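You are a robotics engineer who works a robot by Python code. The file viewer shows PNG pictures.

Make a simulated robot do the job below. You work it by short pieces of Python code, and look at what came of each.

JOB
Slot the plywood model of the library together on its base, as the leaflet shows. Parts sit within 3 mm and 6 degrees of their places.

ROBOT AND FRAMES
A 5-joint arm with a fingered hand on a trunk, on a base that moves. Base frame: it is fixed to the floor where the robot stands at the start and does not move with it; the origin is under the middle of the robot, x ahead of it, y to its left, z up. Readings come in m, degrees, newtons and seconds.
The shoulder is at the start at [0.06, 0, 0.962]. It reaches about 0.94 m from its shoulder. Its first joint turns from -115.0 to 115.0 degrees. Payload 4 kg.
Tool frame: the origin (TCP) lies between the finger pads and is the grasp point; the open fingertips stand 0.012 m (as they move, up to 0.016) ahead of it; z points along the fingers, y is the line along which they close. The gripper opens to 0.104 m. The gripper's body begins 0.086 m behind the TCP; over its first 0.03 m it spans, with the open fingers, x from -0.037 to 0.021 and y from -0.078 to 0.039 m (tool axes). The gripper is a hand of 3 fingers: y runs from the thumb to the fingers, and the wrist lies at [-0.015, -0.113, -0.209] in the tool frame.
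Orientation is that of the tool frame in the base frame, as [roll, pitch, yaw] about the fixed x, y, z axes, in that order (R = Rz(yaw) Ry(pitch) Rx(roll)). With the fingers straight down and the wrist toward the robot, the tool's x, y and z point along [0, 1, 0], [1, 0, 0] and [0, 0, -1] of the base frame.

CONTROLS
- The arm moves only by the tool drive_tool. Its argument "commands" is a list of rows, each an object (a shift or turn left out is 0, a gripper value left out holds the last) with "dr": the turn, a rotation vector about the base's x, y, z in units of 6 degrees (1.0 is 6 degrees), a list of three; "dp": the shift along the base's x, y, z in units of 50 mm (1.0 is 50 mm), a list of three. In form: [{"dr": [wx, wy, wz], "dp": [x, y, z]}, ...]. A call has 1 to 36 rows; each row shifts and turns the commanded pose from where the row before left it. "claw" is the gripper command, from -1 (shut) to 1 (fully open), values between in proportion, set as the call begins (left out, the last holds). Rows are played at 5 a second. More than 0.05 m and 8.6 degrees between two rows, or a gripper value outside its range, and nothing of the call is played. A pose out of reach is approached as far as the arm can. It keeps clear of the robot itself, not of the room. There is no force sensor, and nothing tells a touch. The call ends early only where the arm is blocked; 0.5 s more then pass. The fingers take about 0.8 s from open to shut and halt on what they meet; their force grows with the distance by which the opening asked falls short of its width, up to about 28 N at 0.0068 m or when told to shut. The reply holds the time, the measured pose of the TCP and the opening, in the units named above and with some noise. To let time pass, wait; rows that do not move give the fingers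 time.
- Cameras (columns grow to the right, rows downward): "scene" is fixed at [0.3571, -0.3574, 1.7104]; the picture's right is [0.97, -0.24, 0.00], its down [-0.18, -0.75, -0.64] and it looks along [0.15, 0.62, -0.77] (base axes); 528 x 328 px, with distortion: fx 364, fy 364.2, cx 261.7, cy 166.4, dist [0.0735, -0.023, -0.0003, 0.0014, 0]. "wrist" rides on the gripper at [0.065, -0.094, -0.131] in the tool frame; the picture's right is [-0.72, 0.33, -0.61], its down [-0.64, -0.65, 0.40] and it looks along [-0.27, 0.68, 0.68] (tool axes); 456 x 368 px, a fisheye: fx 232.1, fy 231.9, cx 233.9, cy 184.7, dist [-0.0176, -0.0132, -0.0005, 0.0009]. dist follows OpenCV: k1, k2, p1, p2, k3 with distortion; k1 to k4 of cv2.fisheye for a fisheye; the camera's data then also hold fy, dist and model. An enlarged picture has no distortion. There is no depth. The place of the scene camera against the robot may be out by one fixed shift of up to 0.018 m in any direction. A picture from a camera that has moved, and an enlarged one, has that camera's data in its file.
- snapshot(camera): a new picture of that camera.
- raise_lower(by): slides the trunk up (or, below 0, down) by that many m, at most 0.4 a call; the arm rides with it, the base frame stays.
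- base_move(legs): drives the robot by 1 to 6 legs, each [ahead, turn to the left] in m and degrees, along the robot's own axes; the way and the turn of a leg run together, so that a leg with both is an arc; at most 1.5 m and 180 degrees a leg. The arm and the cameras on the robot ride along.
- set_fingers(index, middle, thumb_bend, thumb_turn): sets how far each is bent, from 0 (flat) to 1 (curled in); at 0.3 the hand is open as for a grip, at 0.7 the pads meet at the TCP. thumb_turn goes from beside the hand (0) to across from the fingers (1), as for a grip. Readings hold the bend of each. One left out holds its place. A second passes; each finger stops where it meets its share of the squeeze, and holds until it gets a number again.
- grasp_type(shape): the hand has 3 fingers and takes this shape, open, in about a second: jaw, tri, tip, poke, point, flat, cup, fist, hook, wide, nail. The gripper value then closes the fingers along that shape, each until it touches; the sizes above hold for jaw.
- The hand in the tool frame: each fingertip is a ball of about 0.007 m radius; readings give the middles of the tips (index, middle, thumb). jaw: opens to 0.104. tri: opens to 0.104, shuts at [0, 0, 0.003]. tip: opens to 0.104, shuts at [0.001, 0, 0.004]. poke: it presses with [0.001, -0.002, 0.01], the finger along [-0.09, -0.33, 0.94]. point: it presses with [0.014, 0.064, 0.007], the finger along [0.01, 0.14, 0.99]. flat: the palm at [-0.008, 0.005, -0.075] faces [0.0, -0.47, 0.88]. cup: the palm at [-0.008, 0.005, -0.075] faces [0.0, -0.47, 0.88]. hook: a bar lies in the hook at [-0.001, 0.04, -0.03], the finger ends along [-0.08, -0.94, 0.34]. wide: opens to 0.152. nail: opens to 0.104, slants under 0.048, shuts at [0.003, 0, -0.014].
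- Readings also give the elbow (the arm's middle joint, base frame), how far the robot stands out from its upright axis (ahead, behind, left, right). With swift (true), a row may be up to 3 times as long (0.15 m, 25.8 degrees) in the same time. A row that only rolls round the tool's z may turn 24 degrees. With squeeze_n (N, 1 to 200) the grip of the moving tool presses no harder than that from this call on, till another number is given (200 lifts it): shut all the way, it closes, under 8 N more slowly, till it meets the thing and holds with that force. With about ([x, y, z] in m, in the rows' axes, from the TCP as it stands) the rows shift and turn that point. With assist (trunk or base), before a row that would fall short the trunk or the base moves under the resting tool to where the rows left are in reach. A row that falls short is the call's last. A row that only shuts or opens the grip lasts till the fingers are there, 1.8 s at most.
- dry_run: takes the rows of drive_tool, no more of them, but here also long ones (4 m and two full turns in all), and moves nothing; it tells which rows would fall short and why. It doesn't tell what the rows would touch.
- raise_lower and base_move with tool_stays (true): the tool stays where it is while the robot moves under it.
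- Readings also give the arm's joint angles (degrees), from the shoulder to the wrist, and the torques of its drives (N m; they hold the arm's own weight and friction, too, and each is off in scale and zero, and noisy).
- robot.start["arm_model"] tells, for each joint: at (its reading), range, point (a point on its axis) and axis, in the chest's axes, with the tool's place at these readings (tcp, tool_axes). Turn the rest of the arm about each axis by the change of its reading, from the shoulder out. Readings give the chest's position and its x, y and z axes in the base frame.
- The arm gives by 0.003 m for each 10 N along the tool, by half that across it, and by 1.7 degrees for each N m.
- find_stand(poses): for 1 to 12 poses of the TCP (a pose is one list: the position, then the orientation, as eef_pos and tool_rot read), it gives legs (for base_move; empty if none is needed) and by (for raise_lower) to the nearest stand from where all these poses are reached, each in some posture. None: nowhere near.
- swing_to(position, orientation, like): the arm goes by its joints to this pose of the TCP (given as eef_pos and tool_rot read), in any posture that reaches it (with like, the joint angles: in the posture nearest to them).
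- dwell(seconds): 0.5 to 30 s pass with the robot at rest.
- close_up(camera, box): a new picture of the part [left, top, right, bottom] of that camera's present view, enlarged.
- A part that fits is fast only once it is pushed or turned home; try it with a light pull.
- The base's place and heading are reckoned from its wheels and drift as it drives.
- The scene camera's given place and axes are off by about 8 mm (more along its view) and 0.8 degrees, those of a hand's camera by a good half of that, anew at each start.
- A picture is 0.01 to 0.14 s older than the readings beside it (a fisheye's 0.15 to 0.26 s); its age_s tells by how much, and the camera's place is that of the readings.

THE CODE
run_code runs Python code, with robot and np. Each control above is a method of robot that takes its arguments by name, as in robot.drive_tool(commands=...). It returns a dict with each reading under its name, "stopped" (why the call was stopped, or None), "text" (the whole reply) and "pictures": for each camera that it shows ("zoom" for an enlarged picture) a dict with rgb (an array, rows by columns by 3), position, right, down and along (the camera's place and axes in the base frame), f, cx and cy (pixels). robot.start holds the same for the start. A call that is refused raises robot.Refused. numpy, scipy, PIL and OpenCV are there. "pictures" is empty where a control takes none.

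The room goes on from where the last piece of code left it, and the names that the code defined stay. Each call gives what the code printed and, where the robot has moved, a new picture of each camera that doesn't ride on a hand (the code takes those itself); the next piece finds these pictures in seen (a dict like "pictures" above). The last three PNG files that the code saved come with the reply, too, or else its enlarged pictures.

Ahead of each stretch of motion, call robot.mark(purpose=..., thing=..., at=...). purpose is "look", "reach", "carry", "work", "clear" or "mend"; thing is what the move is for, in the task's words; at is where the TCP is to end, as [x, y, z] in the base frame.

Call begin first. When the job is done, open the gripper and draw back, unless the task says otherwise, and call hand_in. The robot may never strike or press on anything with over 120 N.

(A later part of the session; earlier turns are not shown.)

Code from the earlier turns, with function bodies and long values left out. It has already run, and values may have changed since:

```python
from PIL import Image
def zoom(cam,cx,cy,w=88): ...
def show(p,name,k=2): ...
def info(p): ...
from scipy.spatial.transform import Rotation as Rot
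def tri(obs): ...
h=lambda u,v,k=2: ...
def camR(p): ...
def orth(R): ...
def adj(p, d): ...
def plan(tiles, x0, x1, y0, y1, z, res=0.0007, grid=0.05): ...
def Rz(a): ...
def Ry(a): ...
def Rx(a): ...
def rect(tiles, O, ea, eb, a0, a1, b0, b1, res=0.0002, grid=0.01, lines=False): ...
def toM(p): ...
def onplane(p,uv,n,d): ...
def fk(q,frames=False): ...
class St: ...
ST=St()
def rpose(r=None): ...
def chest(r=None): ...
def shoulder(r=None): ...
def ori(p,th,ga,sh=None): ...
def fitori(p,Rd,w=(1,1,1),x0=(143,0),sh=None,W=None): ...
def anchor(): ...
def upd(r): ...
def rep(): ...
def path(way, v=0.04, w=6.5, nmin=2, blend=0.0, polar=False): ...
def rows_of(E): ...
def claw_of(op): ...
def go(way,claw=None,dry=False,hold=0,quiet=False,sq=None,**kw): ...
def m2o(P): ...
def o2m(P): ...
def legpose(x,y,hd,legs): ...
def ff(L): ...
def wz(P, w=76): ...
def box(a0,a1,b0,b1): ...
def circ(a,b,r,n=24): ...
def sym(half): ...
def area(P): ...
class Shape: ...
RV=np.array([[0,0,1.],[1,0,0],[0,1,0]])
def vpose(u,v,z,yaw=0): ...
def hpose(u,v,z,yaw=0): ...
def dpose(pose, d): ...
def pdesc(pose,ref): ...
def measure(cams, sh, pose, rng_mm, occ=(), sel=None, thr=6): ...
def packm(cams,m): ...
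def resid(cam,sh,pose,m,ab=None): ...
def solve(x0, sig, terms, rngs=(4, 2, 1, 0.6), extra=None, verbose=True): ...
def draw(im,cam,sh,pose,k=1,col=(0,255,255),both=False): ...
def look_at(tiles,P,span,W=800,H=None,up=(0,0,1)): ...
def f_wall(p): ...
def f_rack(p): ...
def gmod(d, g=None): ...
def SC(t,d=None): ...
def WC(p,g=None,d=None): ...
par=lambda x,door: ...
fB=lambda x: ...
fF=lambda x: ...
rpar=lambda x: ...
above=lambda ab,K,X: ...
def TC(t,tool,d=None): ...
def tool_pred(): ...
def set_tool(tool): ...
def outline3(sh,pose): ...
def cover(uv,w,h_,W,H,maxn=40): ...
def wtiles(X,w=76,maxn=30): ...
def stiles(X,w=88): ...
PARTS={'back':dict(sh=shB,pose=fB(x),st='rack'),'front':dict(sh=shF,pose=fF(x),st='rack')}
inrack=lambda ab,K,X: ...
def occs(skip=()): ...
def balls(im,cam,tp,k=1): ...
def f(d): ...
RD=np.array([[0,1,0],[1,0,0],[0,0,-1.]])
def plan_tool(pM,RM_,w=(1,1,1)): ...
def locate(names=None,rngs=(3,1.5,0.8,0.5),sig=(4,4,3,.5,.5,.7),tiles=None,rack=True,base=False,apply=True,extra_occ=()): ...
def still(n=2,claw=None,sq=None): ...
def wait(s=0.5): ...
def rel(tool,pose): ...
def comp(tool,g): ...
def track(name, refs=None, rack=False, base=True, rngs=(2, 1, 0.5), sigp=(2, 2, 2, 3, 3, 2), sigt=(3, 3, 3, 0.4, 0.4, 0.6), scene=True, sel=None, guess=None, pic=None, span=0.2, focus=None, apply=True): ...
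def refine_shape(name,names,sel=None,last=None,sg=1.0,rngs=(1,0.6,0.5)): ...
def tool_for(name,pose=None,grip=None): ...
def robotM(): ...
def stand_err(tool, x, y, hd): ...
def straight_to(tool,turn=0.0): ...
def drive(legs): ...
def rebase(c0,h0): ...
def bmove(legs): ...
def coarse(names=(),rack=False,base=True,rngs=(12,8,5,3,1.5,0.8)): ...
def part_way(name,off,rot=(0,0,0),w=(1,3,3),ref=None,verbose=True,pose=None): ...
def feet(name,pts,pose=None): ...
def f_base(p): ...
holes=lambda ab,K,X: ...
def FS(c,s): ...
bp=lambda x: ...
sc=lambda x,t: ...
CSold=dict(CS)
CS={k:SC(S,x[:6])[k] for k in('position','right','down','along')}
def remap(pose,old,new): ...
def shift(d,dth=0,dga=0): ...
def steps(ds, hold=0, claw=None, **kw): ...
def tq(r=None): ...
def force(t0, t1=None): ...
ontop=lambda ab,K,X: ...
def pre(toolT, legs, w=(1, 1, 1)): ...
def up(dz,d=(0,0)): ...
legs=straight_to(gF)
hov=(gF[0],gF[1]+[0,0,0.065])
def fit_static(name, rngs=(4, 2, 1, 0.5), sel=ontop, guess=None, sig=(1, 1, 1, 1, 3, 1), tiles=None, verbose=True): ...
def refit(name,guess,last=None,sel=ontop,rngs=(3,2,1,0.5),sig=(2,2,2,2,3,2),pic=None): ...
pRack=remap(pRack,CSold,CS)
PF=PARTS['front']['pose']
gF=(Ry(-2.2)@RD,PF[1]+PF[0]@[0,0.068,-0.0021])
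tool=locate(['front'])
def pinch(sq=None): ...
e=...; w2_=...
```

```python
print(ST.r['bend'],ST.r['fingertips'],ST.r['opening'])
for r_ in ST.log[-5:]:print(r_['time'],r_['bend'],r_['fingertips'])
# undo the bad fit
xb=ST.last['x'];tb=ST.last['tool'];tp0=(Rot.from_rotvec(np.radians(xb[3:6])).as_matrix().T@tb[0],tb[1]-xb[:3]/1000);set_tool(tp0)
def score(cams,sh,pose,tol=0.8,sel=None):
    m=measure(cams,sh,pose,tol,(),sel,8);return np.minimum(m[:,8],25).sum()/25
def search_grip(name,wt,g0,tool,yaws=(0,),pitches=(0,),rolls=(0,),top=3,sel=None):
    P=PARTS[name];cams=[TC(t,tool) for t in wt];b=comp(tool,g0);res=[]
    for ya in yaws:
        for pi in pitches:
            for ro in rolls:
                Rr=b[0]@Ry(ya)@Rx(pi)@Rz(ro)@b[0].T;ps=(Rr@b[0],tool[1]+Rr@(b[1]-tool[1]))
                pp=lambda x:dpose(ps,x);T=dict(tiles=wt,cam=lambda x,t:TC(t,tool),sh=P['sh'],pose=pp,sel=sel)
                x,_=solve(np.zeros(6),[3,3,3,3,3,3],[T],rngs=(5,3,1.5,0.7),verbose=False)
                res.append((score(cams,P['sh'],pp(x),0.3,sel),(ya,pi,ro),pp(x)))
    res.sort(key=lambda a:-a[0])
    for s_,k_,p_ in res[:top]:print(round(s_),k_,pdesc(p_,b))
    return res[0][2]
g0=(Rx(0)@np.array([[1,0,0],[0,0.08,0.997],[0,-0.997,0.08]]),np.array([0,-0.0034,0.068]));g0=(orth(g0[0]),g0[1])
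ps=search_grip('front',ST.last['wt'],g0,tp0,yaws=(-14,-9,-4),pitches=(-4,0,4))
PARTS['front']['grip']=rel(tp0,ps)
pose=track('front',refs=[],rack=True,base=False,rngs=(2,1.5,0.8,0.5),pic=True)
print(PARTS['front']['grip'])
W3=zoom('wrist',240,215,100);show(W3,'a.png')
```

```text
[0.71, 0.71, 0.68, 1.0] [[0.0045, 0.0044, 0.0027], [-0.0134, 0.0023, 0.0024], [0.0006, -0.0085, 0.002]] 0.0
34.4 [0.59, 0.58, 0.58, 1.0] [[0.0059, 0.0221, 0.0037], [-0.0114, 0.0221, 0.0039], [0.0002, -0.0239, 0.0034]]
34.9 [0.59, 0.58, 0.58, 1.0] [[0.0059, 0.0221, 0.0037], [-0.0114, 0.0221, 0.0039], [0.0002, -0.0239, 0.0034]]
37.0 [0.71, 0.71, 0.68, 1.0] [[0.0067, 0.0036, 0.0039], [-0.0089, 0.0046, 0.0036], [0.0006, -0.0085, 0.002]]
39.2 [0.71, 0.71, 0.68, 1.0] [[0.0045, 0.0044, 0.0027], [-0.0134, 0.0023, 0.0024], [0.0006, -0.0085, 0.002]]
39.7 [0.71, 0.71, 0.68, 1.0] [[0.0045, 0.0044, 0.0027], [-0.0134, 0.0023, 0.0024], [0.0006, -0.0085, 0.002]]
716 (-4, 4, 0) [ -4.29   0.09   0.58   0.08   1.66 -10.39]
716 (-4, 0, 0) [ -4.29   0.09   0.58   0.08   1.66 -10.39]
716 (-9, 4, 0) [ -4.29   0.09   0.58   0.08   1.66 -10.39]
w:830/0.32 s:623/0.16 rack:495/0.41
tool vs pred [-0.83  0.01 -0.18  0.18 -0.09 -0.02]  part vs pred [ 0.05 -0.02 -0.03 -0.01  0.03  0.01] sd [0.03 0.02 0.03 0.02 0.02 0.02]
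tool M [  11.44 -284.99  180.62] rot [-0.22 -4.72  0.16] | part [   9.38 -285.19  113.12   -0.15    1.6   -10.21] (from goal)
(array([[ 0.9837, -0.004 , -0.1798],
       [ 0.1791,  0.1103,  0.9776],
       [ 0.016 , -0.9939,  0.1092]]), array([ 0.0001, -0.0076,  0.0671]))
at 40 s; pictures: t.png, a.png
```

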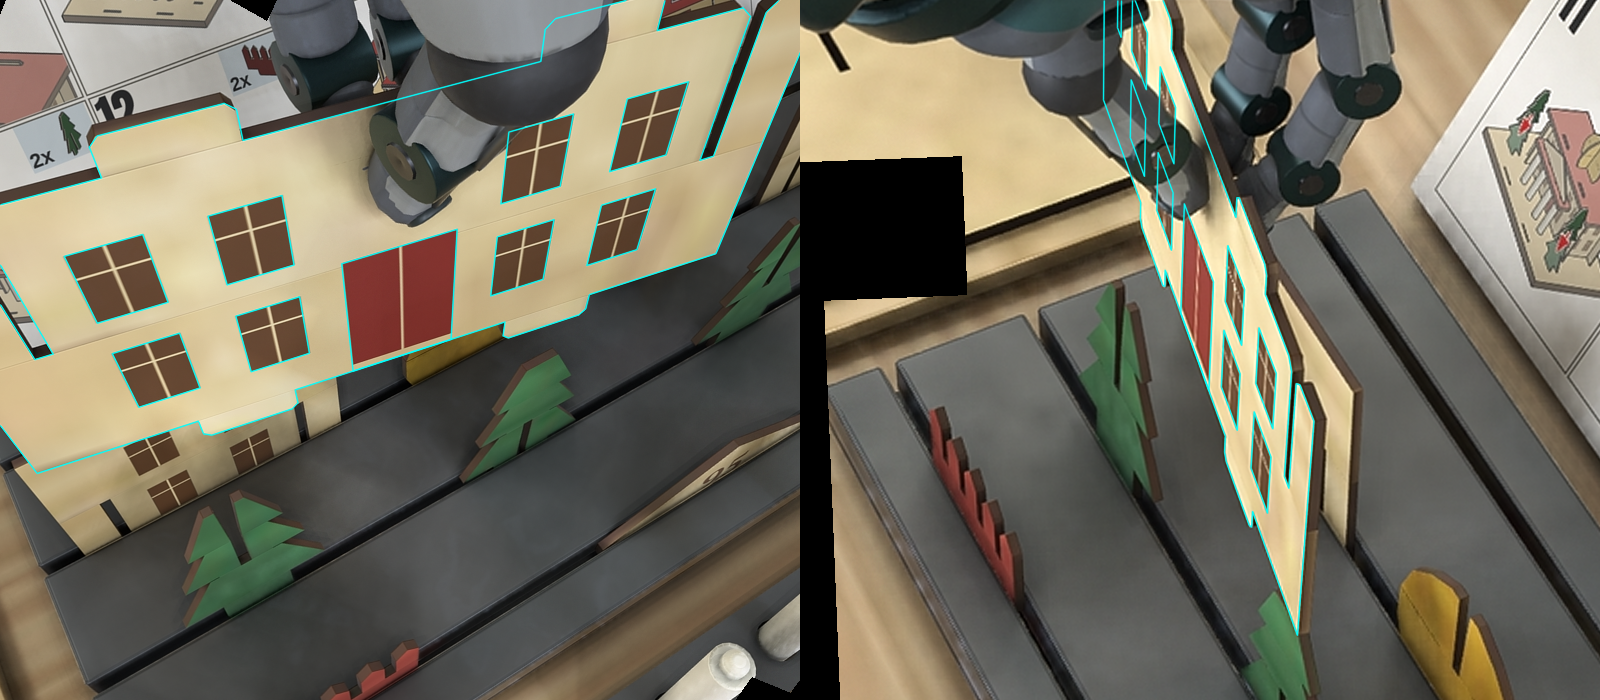

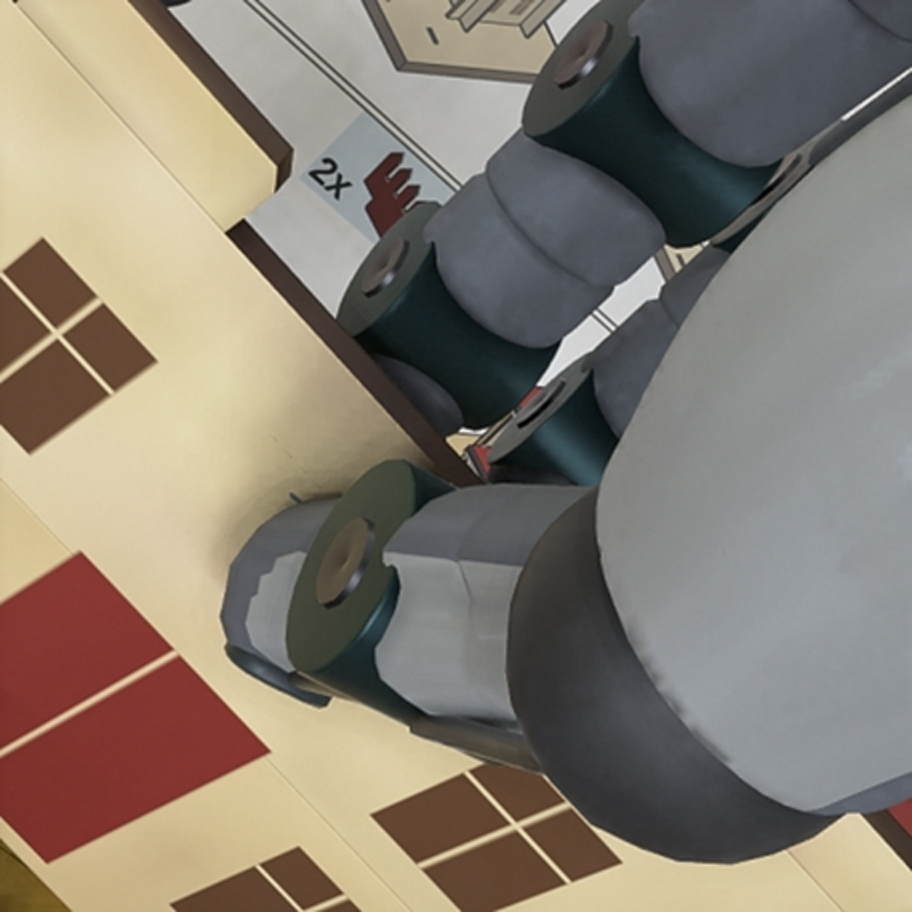

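```python
T_=tool_for('front');legs=straight_to(T_)
print(np.degrees(Rot.from_matrix(T_[0]@RD.T).as_rotvec()))
bmove(legs)
tool=coarse(['back'])
pose=track('front',pic=True,span=0.3,focus=[0.02,-0.03,0.06])
```

```text
from [ -0.51   -0.242 -88.765] leg -0.1928 0.0 to [ -0.515  -0.05  -88.765] err,reach,J1 [  0.      0.388 -99.199]
[ 0.3461 -6.3338 10.3587]
base planned [ -0.5145  -0.0496 -88.7654] reckoned [ -0.5153  -0.047  -88.7419]
t 42.2 p [0.5069 0.39   1.0522] dp(mm) [-1.54  3.67 -1.96] dR [-0.2   0.04  0.53] open 0.0001 J [-89.3, 0.0, 104.0, 34.3, -0.2] tq [-0.18, -12.05, -8.92, -0.71, -0.09] chest [-0.0142, 0.3558, 0.9624]
back:344/0.46 base:894/0.14
tool moved vs prediction [ 2.05  2.27 -1.8   0.29  0.1   0.2 ] sd [0.12 0.09 0.07 0.03 0.04 0.01] 
 tool in M [  8.52 -87.12 178.82] rot [ 0.08 -4.63  0.37]
w:240/1.15 s:153/0.87 back:326/0.73 base:412/0.23
tool vs pred [ 1.8   0.55  0.25 -0.15  0.6  -0.01]  part vs pred [-3.94  0.71  2.72  0.49 -3.05  1.33] sd [0.07 0.03 0.1  0.05 0.07 0.05]
tool M [ 10.31 -86.57 179.07] rot [-0.07 -4.03  0.37] | part [  7.09 -85.34 114.26   0.66  -0.69  -8.65] (from goal)
at 42 s; pictures: scene, t.png
```

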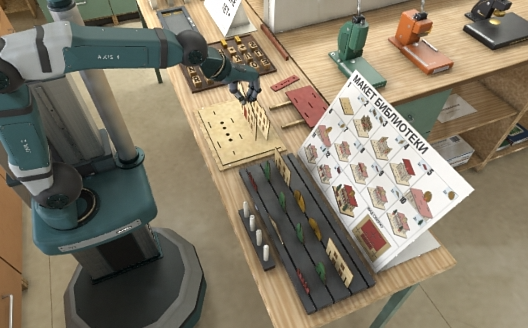

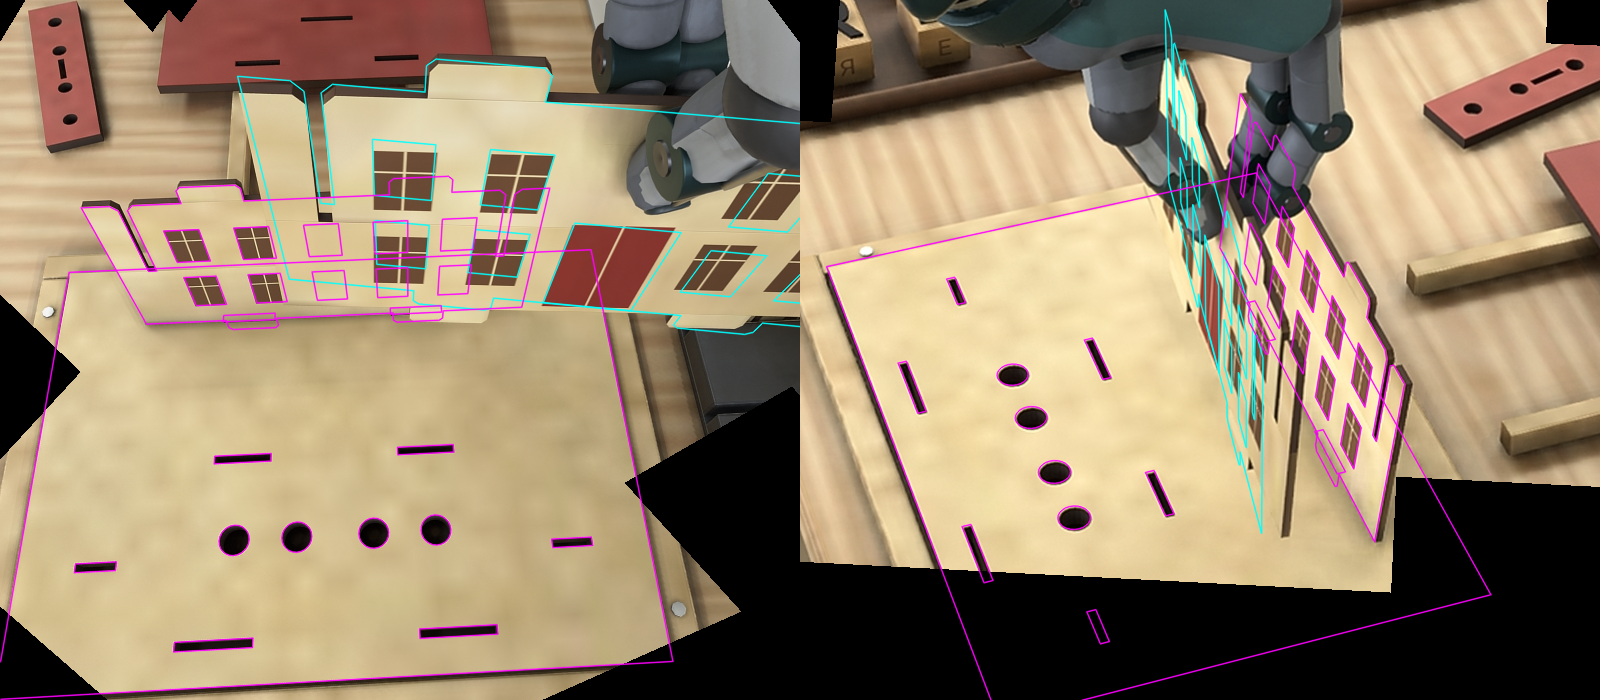

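```python
set_tool(tool)
print(ST.r['bend'],ST.r['fingertips'],ST.r['opening'])
ps=search_grip('front',ST.last['wt'],g0,tool,yaws=(-14,-9,-4,0),pitches=(-3,2))
PARTS['front']['grip']=rel(tool,ps)
pose=track('front',refs=[],pic=True,span=0.3,focus=[0.02,-0.03,0.06])
def gdesc(name):
    g=PARTS[name]['grip'];R=RD@g[0]@RV.T
    print('grip: rot about u,v,z',np.degrees(Rot.from_matrix(R).as_rotvec()).round(2),'TCP in part',(-g[0].T@g[1]*1000).round(2),ST.r['bend'],ST.r['fingertips'])
gdesc('front')
W3=zoom('wrist',240,215,100);show(W3,'a.png')
```

```text
[0.71, 0.71, 0.68, 1.0] [[0.0047, 0.0037, 0.0032], [-0.0082, 0.0026, 0.0041], [0.0009, -0.0082, 0.0027]] 0.0001
687 (-9, -3, 0) [-5.03  2.24  0.75  1.97  2.32 -3.67]
687 (-4, -3, 0) [-5.03  2.24  0.75  1.97  2.32 -3.67]
687 (0, -3, 0) [-5.03  2.24  0.75  1.97  2.32 -3.67]
w:790/0.34 s:579/0.17 base:445/0.11
tool vs pred [-0.07  0.49  0.55 -0.1  -0.01  0.02]  part vs pred [ 0.02  0.   -0.03 -0.   -0.01 -0.01] sd [0.03 0.01 0.03 0.02 0.02 0.02]
tool M [  8.45 -86.63 179.37] rot [-0.03 -4.64  0.4 ] | part [  5.55 -84.43 112.03   1.93   2.25  -3.29] (from goal)
grip: rot about u,v,z [ 1.83  6.88 -3.77] TCP in part [ 0.17 67.43  0.3 ] [0.71, 0.71, 0.68, 1.0] [[0.0047, 0.0037, 0.0032], [-0.0082, 0.0026, 0.0041], [0.0009, -0.0082, 0.0027]]
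at 42 s; pictures: t.png, a.png
```

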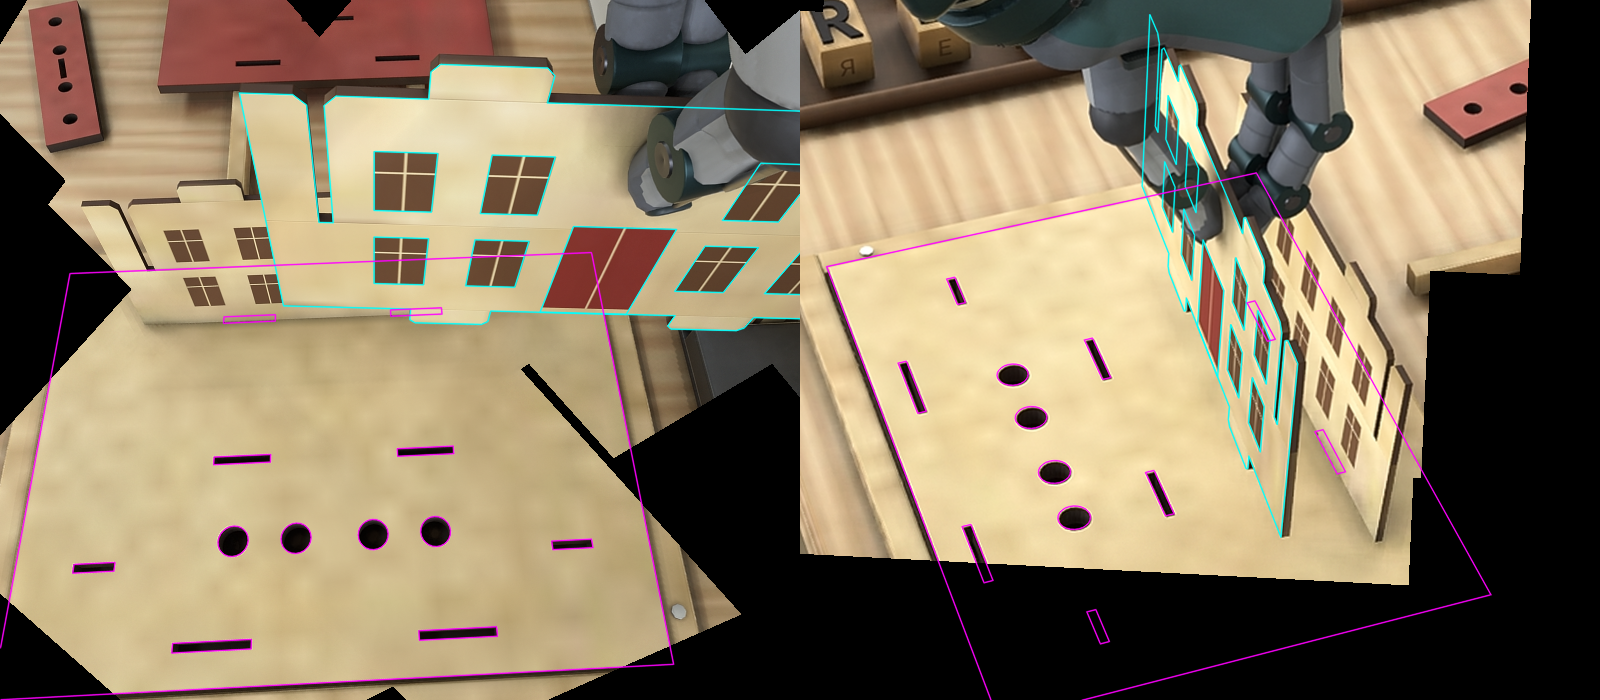

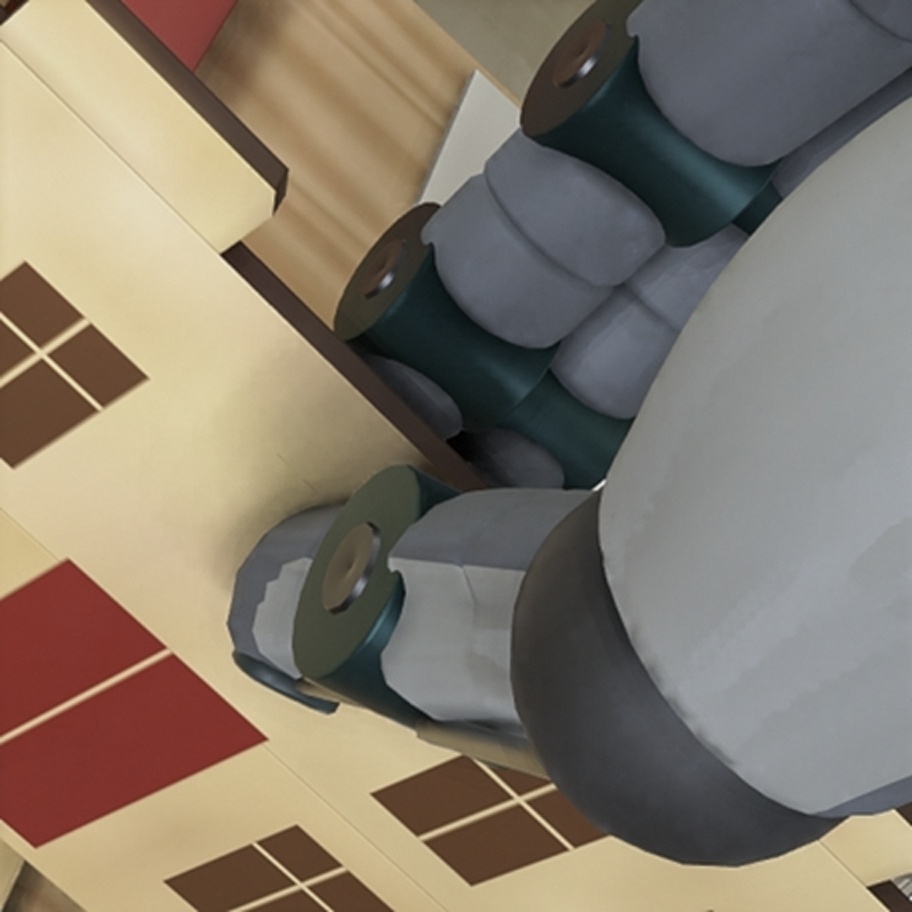

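```python
def regrip(name,rngs=(4,2,1,0.5),sel=None,verbose=True):
    P=PARTS[name];tool=tool_pred();ps=comp(tool,P['grip']);wt=wtiles(outline3(P['sh'],ps))
    pp=lambda x:dpose(ps,x);T=dict(name='w',tiles=wt,cam=lambda x,t:TC(t,tool),sh=P['sh'],pose=pp,sel=sel)
    x,_=solve(np.zeros(6),[3,3,3,3,3,3],[T],rngs=rngs,verbose=verbose);P['grip']=rel(tool,pp(x));gdesc(name)
for i in range(3):
    wait();regrip('front',rngs=(6,4,2,1,0.5))
```

```text
w:787/0.35
grip: rot about u,v,z [ 1.85  6.91 -3.72] TCP in part [ 0.15 67.43  0.3 ] [0.71, 0.71, 0.68, 1.0] [[0.0063, 0.0041, 0.0036], [-0.0081, 0.0036, 0.0039], [0.0009, -0.0082, 0.0027]]
w:796/0.35
grip: rot about u,v,z [ 2.7   7.02 -1.61] TCP in part [-0.02 67.36  0.28] [0.71, 0.71, 0.68, 1.0] [[0.0073, 0.0041, 0.0018], [-0.0123, 0.0035, 0.0043], [0.0009, -0.0082, 0.0027]]
w:796/0.32
grip: rot about u,v,z [3.36 7.08 0.65] TCP in part [-0.67 67.36  0.25] [0.71, 0.7, 0.68, 1.0] [[0.0073, 0.0041, 0.0018], [-0.007, 0.004, 0.0042], [0.0009, -0.0082, 0.0027]]
at 44 s; pictures: scene, 575_zoom.png, 576_zoom.png, 577_zoom.png
```

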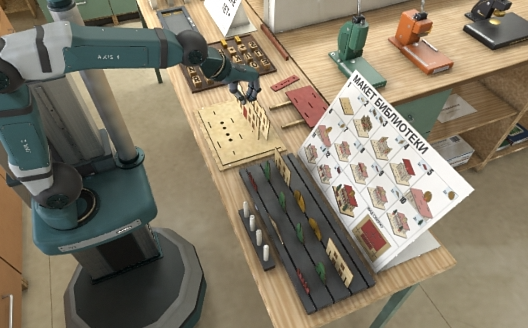

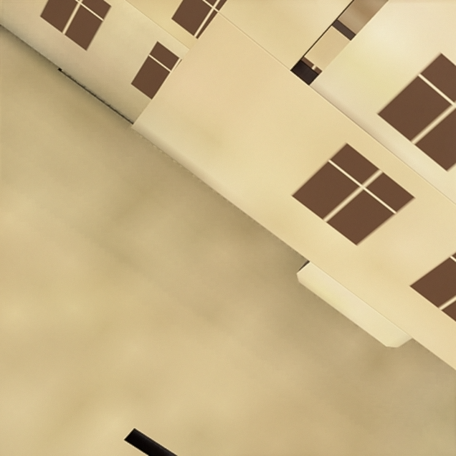

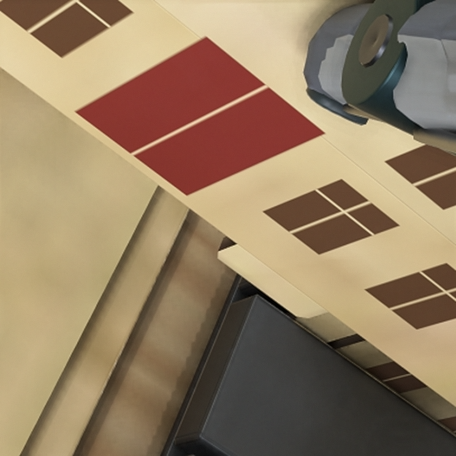

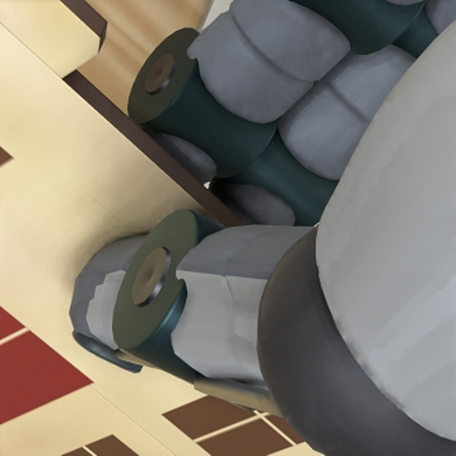

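```python
still(2,sq=10);print(ST.r['opening'])
for i in range(3):
    wait();regrip('front',rngs=(6,4,2,1,0.5))
Image.fromarray(zoom('wrist',240,215,100)['rgb']).save('a.png')
```

```text
0.0006
w:779/0.26
grip: rot about u,v,z [-0.11  5.79 -6.64] TCP in part [ 0.6  67.48  0.14] [0.7, 0.71, 0.68, 1.0] [[0.0063, 0.0067, 0.0036], [-0.0112, 0.0045, 0.0044], [0.0004, -0.0078, 0.002]]
w:774/0.22
grip: rot about u,v,z [-1.13  6.01 -7.04] TCP in part [ 0.54 67.65 -0.02] [0.7, 0.71, 0.69, 1.0] [[0.0063, 0.0067, 0.0036], [-0.0112, 0.0045, 0.0044], [0.0003, -0.0087, 0.0024]]
w:772/0.30
grip: rot about u,v,z [-1.27  5.45 -6.73] TCP in part [ 0.59 67.85  0.15] [0.7, 0.71, 0.69, 1.0] [[0.0061, 0.0052, 0.0039], [-0.0112, 0.0045, 0.0044], [0.0003, -0.0087, 0.0024]]
at 46 s; pictures: scene, a.png
```

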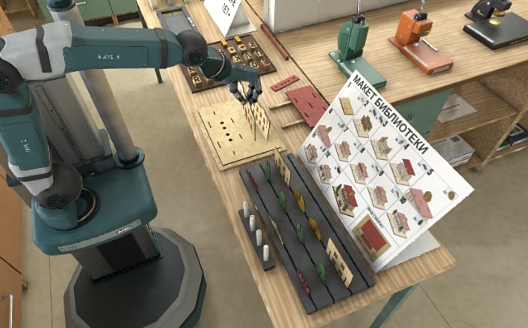

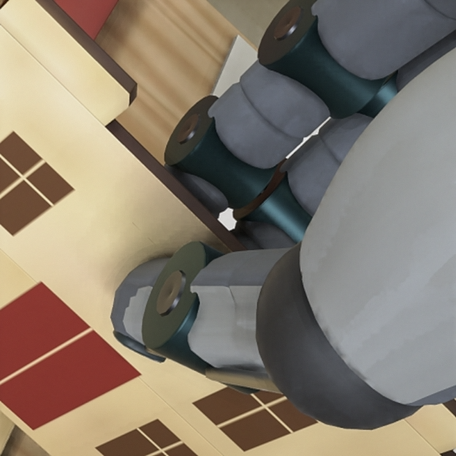

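```python
still(2,sq=6);print(ST.r['opening'])
for i in range(4):
    wait();regrip('front',rngs=(5,3,1.5,0.7),verbose=False)
Image.fromarray(zoom('wrist',240,215,100)['rgb']).save('a.png')
```

```text
0.0001
grip: rot about u,v,z [-1.06  5.45 -6.65] TCP in part [ 0.45 67.97  0.28] [0.7, 0.71, 0.69, 1.0] [[0.0061, 0.0052, 0.0039], [-0.0112, 0.0045, 0.0044], [0.0001, -0.0087, 0.0024]]
grip: rot about u,v,z [-1.13  5.37 -6.88] TCP in part [ 0.4  68.03  0.29] [0.7, 0.71, 0.68, 1.0] [[0.0061, 0.0052, 0.0039], [-0.0112, 0.0045, 0.0044], [0.0001, -0.0087, 0.0024]]
grip: rot about u,v,z [-1.1   5.34 -6.86] TCP in part [ 0.41 67.98  0.35] [0.7, 0.71, 0.68, 1.0] [[0.0061, 0.0052, 0.0039], [-0.0112, 0.0045, 0.0044], [0.0001, -0.0087, 0.0024]]
grip: rot about u,v,z [-1.11  5.36 -6.88] TCP in part [ 0.43 68.03  0.29] [0.7, 0.71, 0.68, 1.0] [[0.0061, 0.0052, 0.0039], [-0.0112, 0.0045, 0.0044], [0.0001, -0.0087, 0.0024]]
at 49 s; pictures: scene, a.png
```

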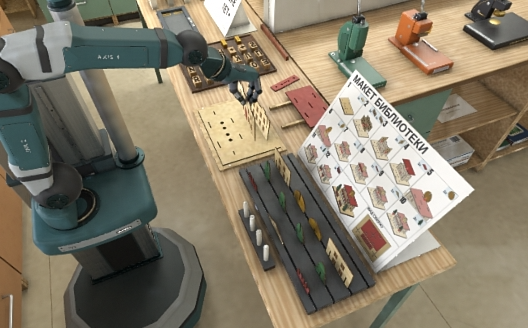

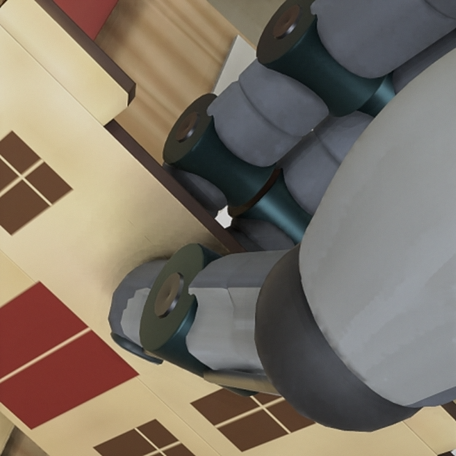

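```python
T_=tool_for('front');legs=straight_to(T_)
print(part_way('front',[0,0,12]))
if abs(legs[0][0])>0.008: bmove(legs)
tool=coarse([])
regrip('front')
w_=part_way('front',[0,0,70]),part_way('front',[0,0,11])
go(list(w_),v=0.028,blend=0.02,quiet=True);wait();rep()
regrip('front')
pose=track('front',refs=[],pic=True,span=0.16,focus=[0.0,0,0.01]);feet('front',[(40,-8,0),(-40,-8,0)]);gdesc('front')
```

```text
from [ -0.514  -0.046 -88.524] leg -0.0195 0.0 to [ -0.514  -0.027 -88.524] err,reach,J1 [  0.      0.386 -96.429]
plan: off [0, 0, 12] orientation left over [1.5  0.03 0.14] th,ga 137.23 3.53
(array([0.4889, 0.4695, 0.9548]), np.float64(137.2294717278359), np.float64(3.5322986827165517))
base planned [ -0.514   -0.0268 -88.5243] reckoned [ -0.5145  -0.0276 -88.53  ]
t 50.3 p [0.504  0.4074 1.0523] dp(mm) [-0.94  2.82 -1.86] dR [-0.2   0.04  0.54] open 0.0008 J [-89.3, 0.0, 104.0, 34.3, -0.2] tq [0.04, -12.05, -8.8, -0.66, -0.12] chest [-0.0177, 0.3741, 0.9619]
base:722/0.08
tool moved vs prediction [ 0.05  0.75  0.09 -0.09 -0.18 -0.02] sd [0.19 0.17 0.09 0.05 0.06 0.01] 
 tool in M [  7.5  -67.33 179.46] rot [-0.11 -4.81  0.38]
w:796/0.26
grip: rot about u,v,z [-1.15  5.36 -6.91] TCP in part [ 0.41 68.07  0.26] [0.7, 0.71, 0.68, 1.0] [[0.0061, 0.0052, 0.0039], [-0.0112, 0.0045, 0.0044], [0.0001, -0.0087, 0.0024]]
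plan: off [0, 0, 70] orientation left over [-0.15 -0.   -0.01] th,ga 137.61 1.32
plan: off [0, 0, 11] orientation left over [-0.15 -0.   -0.01] th,ga 137.61 1.32
t 52.8 p [0.488  0.4732 0.9518] dp(mm) [-0.56  2.28 -1.97] dR [-0.28 -0.09  0.47] open 0.0006 J [-96.7, 4.3, 116.3, 17.0, 1.1] tq [-0.09, -12.68, -8.39, -0.71, -0.13] chest [-0.0177, 0.374, 0.9619]
w:707/0.24
grip: rot about u,v,z [-0.54  6.18 -8.72] TCP in part [ 0.37 68.16  0.01] [0.7, 0.71, 0.68, 1.0] [[0.0061, 0.0052, 0.0039], [-0.0112, 0.0045, 0.0044], [0.0005, -0.0096, 0.0024]]
w:712/0.30 s:608/0.22 base:335/0.21
tool vs pred [-0.1  -0.2   0.17  0.15  0.12 -0.06]  part vs pred [ 0.12  0.02 -0.12 -0.11  0.05 -0.12] sd [0.03 0.02 0.04 0.02 0.02 0.02]
tool M [ 0.15  0.42 79.24] rot [ 1.14 -5.25  6.83] | part [-0.98  0.71 10.98  0.52  1.04 -1.97] (from goal)
  offsets from goal at [(40, -8, 0), (-40, -8, 0)] : [[0.25, 0.76, 11.33], [-2.5, 0.81, 10.63]]
grip: rot about u,v,z [-0.66  6.23 -8.84] TCP in part [ 0.34 68.27 -0.1 ] [0.7, 0.71, 0.68, 1.0] [[0.0061, 0.0052, 0.0039], [-0.0112, 0.0045, 0.0044], [0.0005, -0.0096, 0.0024]]
at 53 s; pictures: scene, t.png
```

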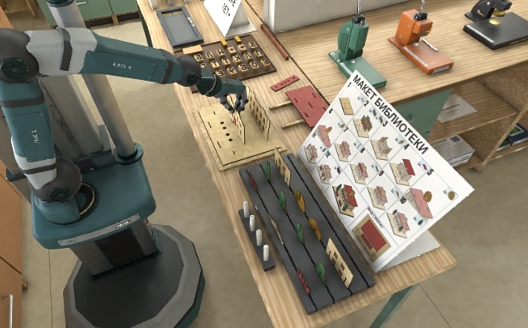

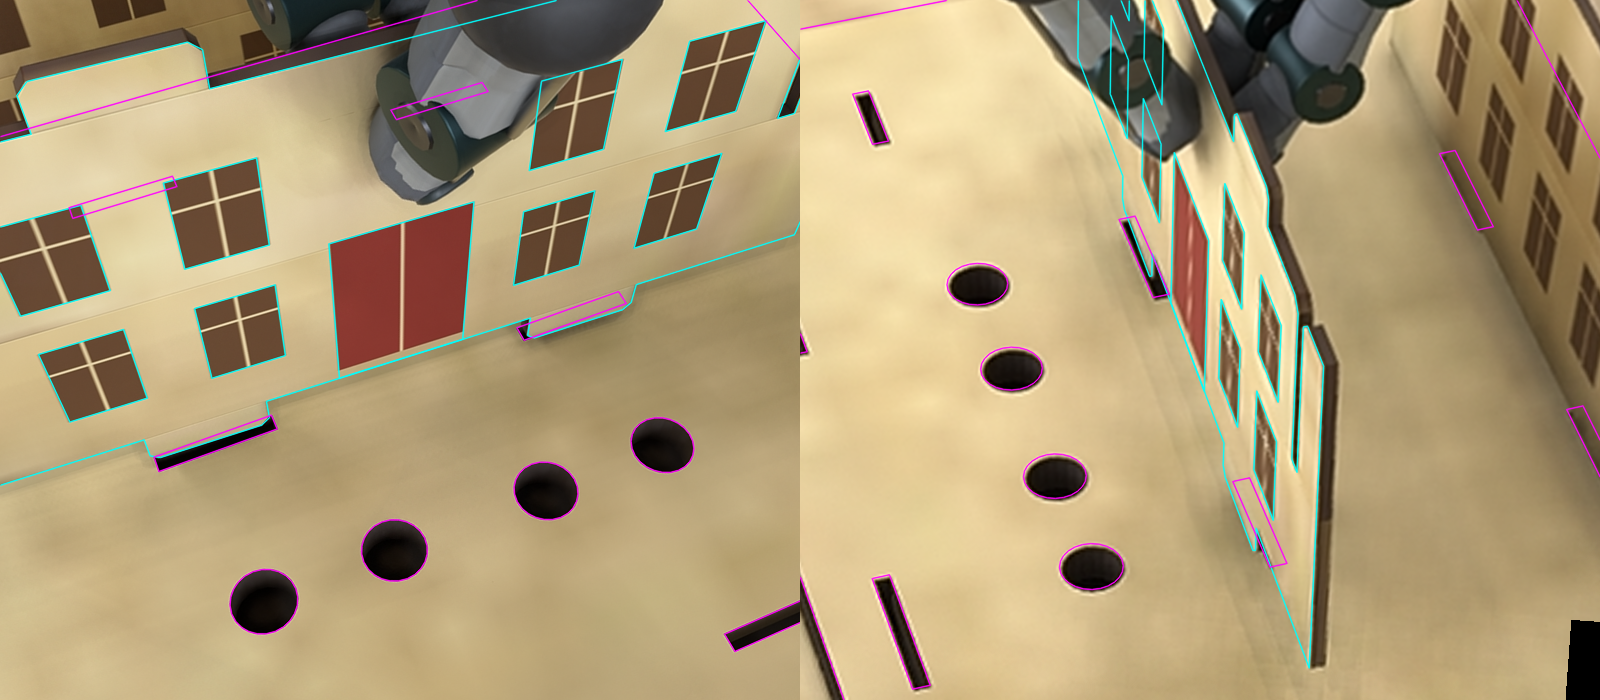

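```python
go([part_way('front',[0,0,10.3],w=(0.7,3,3))],nmin=2,quiet=True);wait()
pose=track('front',refs=[],rngs=(3,1.5,0.7,0.4),pic=True,span=0.16,focus=[0.0,0,0.01]);feet('front',[(40,-8,0),(-40,-8,0)]);gdesc('front')
```

```text
plan: off [0, 0, 10.3] orientation left over [-0.89 -0.01 -0.04] th,ga 136.78 -0.94
w:697/0.26 s:604/0.23 base:385/0.24
tool vs pred [ 0.82  0.19  0.23 -0.01 -0.02 -0.06]  part vs pred [ 0.05 -0.2   0.13 -1.11 -0.23  0.42] sd [0.04 0.02 0.04 0.03 0.02 0.02]
tool M [ 0.71  1.71 78.78] rot [-0.25 -6.19  8.78] | part [ 1.18 -1.22 10.69 -2.01 -0.26  0.32] (from goal)
  offsets from goal at [(40, -8, 0), (-40, -8, 0)] : [[1.0, -1.52, 9.3], [1.44, -1.47, 12.1]]
grip: rot about u,v,z [-1.76  6.08 -8.36] TCP in part [ 0.54 68.15 -0.15] [0.7, 0.71, 0.68, 1.0] [[0.0061, 0.0052, 0.0039], [-0.0112, 0.0045, 0.0044], [0.0005, -0.0096, 0.0024]]
at 54 s; pictures: scene, t.png
```

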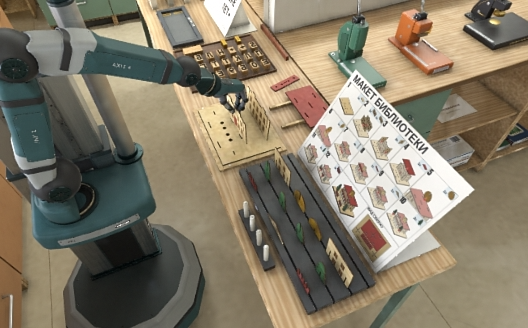

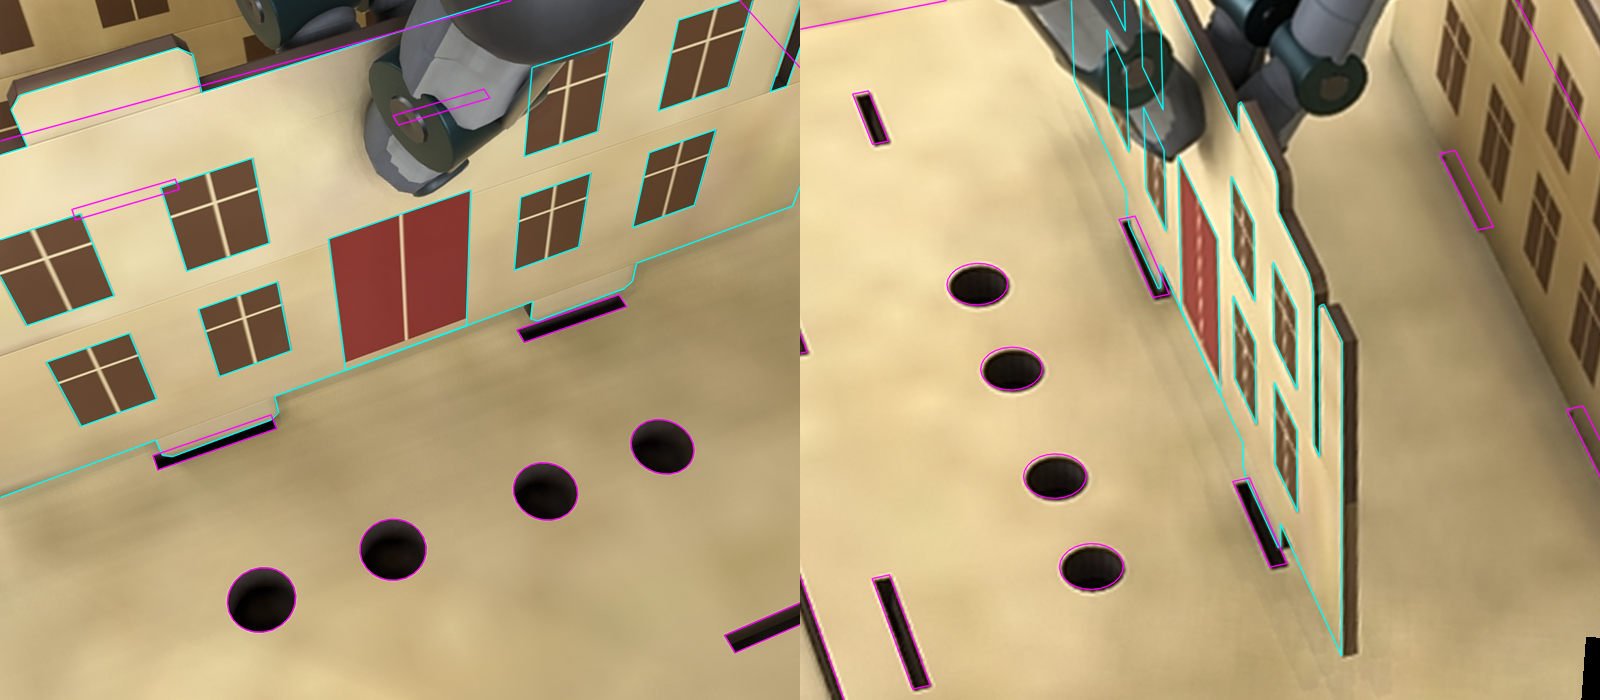

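```python
def meas(name,pts,sel=ontop,pic=None,refs=(),**kw):
    wait();kw.setdefault('rngs',(3,1.5,0.7,0.4))
    track(name,refs=list(refs),sel=sel,pic=pic,**kw);return feet(name,pts)
FT=[(40,-8,0),(-40,-8,0)]
steps([[-1.1,1.4,0.0]]);d=meas('front',FT)
if abs(d[0,0])<0.4 and abs(d[0,1])<1.2:
    steps([[-d[0,0]*0.5,-d[0,1],-1.2],[-d[0,0]*0.5,-d[0,1],-(d[0,2]-8)-1.6]]);d=meas('front',FT,pic='raw',span=0.16,focus=[0,0,0.01])
else: Image.fromarray(ST.last['wt'][0]['rgb']).save('a.png')
```

```text
w:686/0.28 s:602/0.22 base:362/0.18
tool vs pred [-0.01 -1.02 -0.42  0.06  0.01 -0.15]  part vs pred [ 0.   -0.01 -0.01  0.02  0.01  0.02] sd [0.04 0.02 0.04 0.03 0.02 0.02]
tool M [-0.4   2.09 78.36] rot [-0.19 -6.18  8.81] | part [ 0.05 -0.75 10.26 -1.93 -0.23  0.36] (from goal)
  offsets from goal at [(40, -8, 0), (-40, -8, 0)] : [[-0.17, -1.04, 8.92], [0.33, -0.99, 11.61]]
w:664/0.27 s:587/0.23 base:335/0.22
tool vs pred [-0.23  0.45  0.43 -0.16  0.02  0.25]  part vs pred [-0.02 -0.01  0.01  0.05 -0.14 -0.02] sd [0.04 0.02 0.04 0.03 0.03 0.03]
tool M [-0.55  3.58 76.27] rot [-0.32 -6.15  9.17] | part [ 0.03  0.61  8.19 -2.03 -0.36  0.7 ] (from goal)
  offsets from goal at [(40, -8, 0), (-40, -8, 0)] : [[-0.4, 0.3, 6.77], [0.57, 0.36, 9.61]]
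at 56 s; pictures: scene, t.png
```

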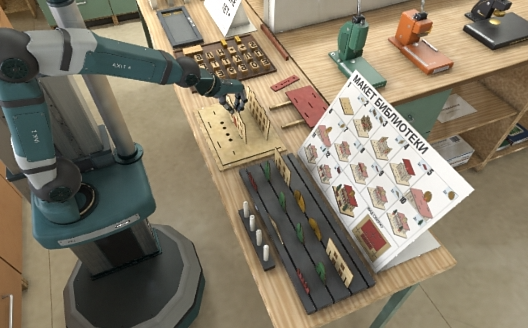

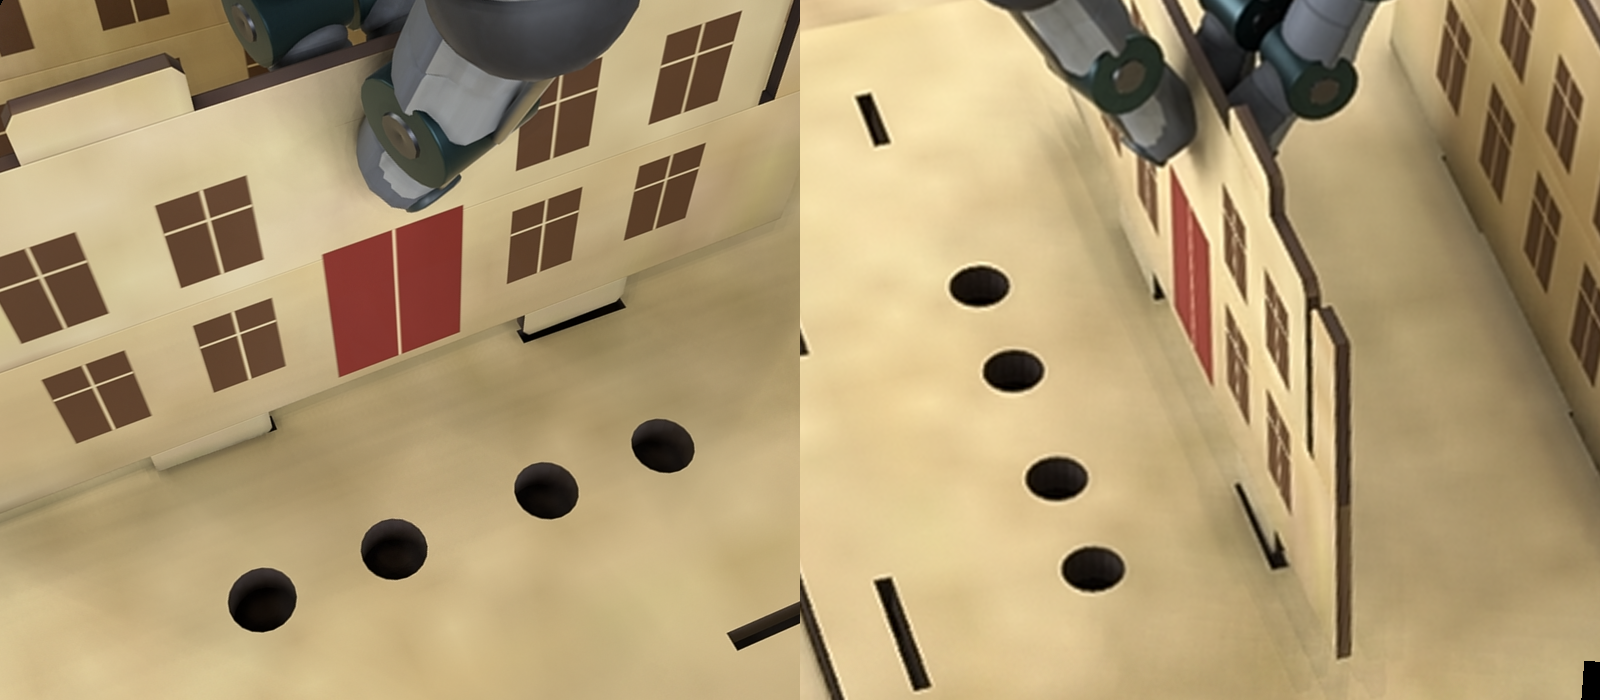

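```python
w_=part_way('front',[0,0,7.8],w=(0.3,3,3));w2_=part_way('front',[0,0,4.5],w=(0.3,3,3))
def rows_to(ways,hold=0,claw=None,**kw):
    E=np.array([np.r_[p,th,ga] for p,th,ga in ways]);rows,p,R=rows_of(E);rows+=[{'dp':[0,0,0]}]*hold
    a={} if claw is None else {'claw':claw}
    r=upd(robot.drive_tool(commands=rows,**a,**kw));ST.p,ST.R,ST.th,ST.ga=p,R,E[-1,3],E[-1,4]
    if r.get('stopped'):rep();anchor()
    return r
t0=tq()
rows_to([w_,(0.5*(w_[0]+w2_[0]),w2_[1],w2_[2]),w2_]);d=meas('front',FT,pic='raw',span=0.16,focus=[0,0,0.01]);print(force(t0))
```

```text
plan: off [0, 0, 7.8] orientation left over [-1.56 -0.   -0.01] th,ga 137.06 -0.19
plan: off [0, 0, 4.5] orientation left over [-1.56 -0.   -0.01] th,ga 137.06 -0.19
w:683/0.20 s:588/0.21 base:351/0.27
tool vs pred [ 0.54  0.09  0.2  -0.16  0.18  0.28]  part vs pred [ 0.03 -0.02  0.   -0.14  0.19  0.  ] sd [0.04 0.02 0.04 0.03 0.03 0.02]
tool M [ 0.4   2.73 72.81] rot [-0.   -5.65  8.73] | part [ 0.14 -0.07  4.71 -1.87  0.36  0.28] (from goal)
  offsets from goal at [(40, -8, 0), (-40, -8, 0)] : [[-0.11, -0.36, 3.41], [0.3, -0.31, 6.02]]
[ 0.1  0.3 -0.1]
at 58 s; pictures: scene, t.png
```

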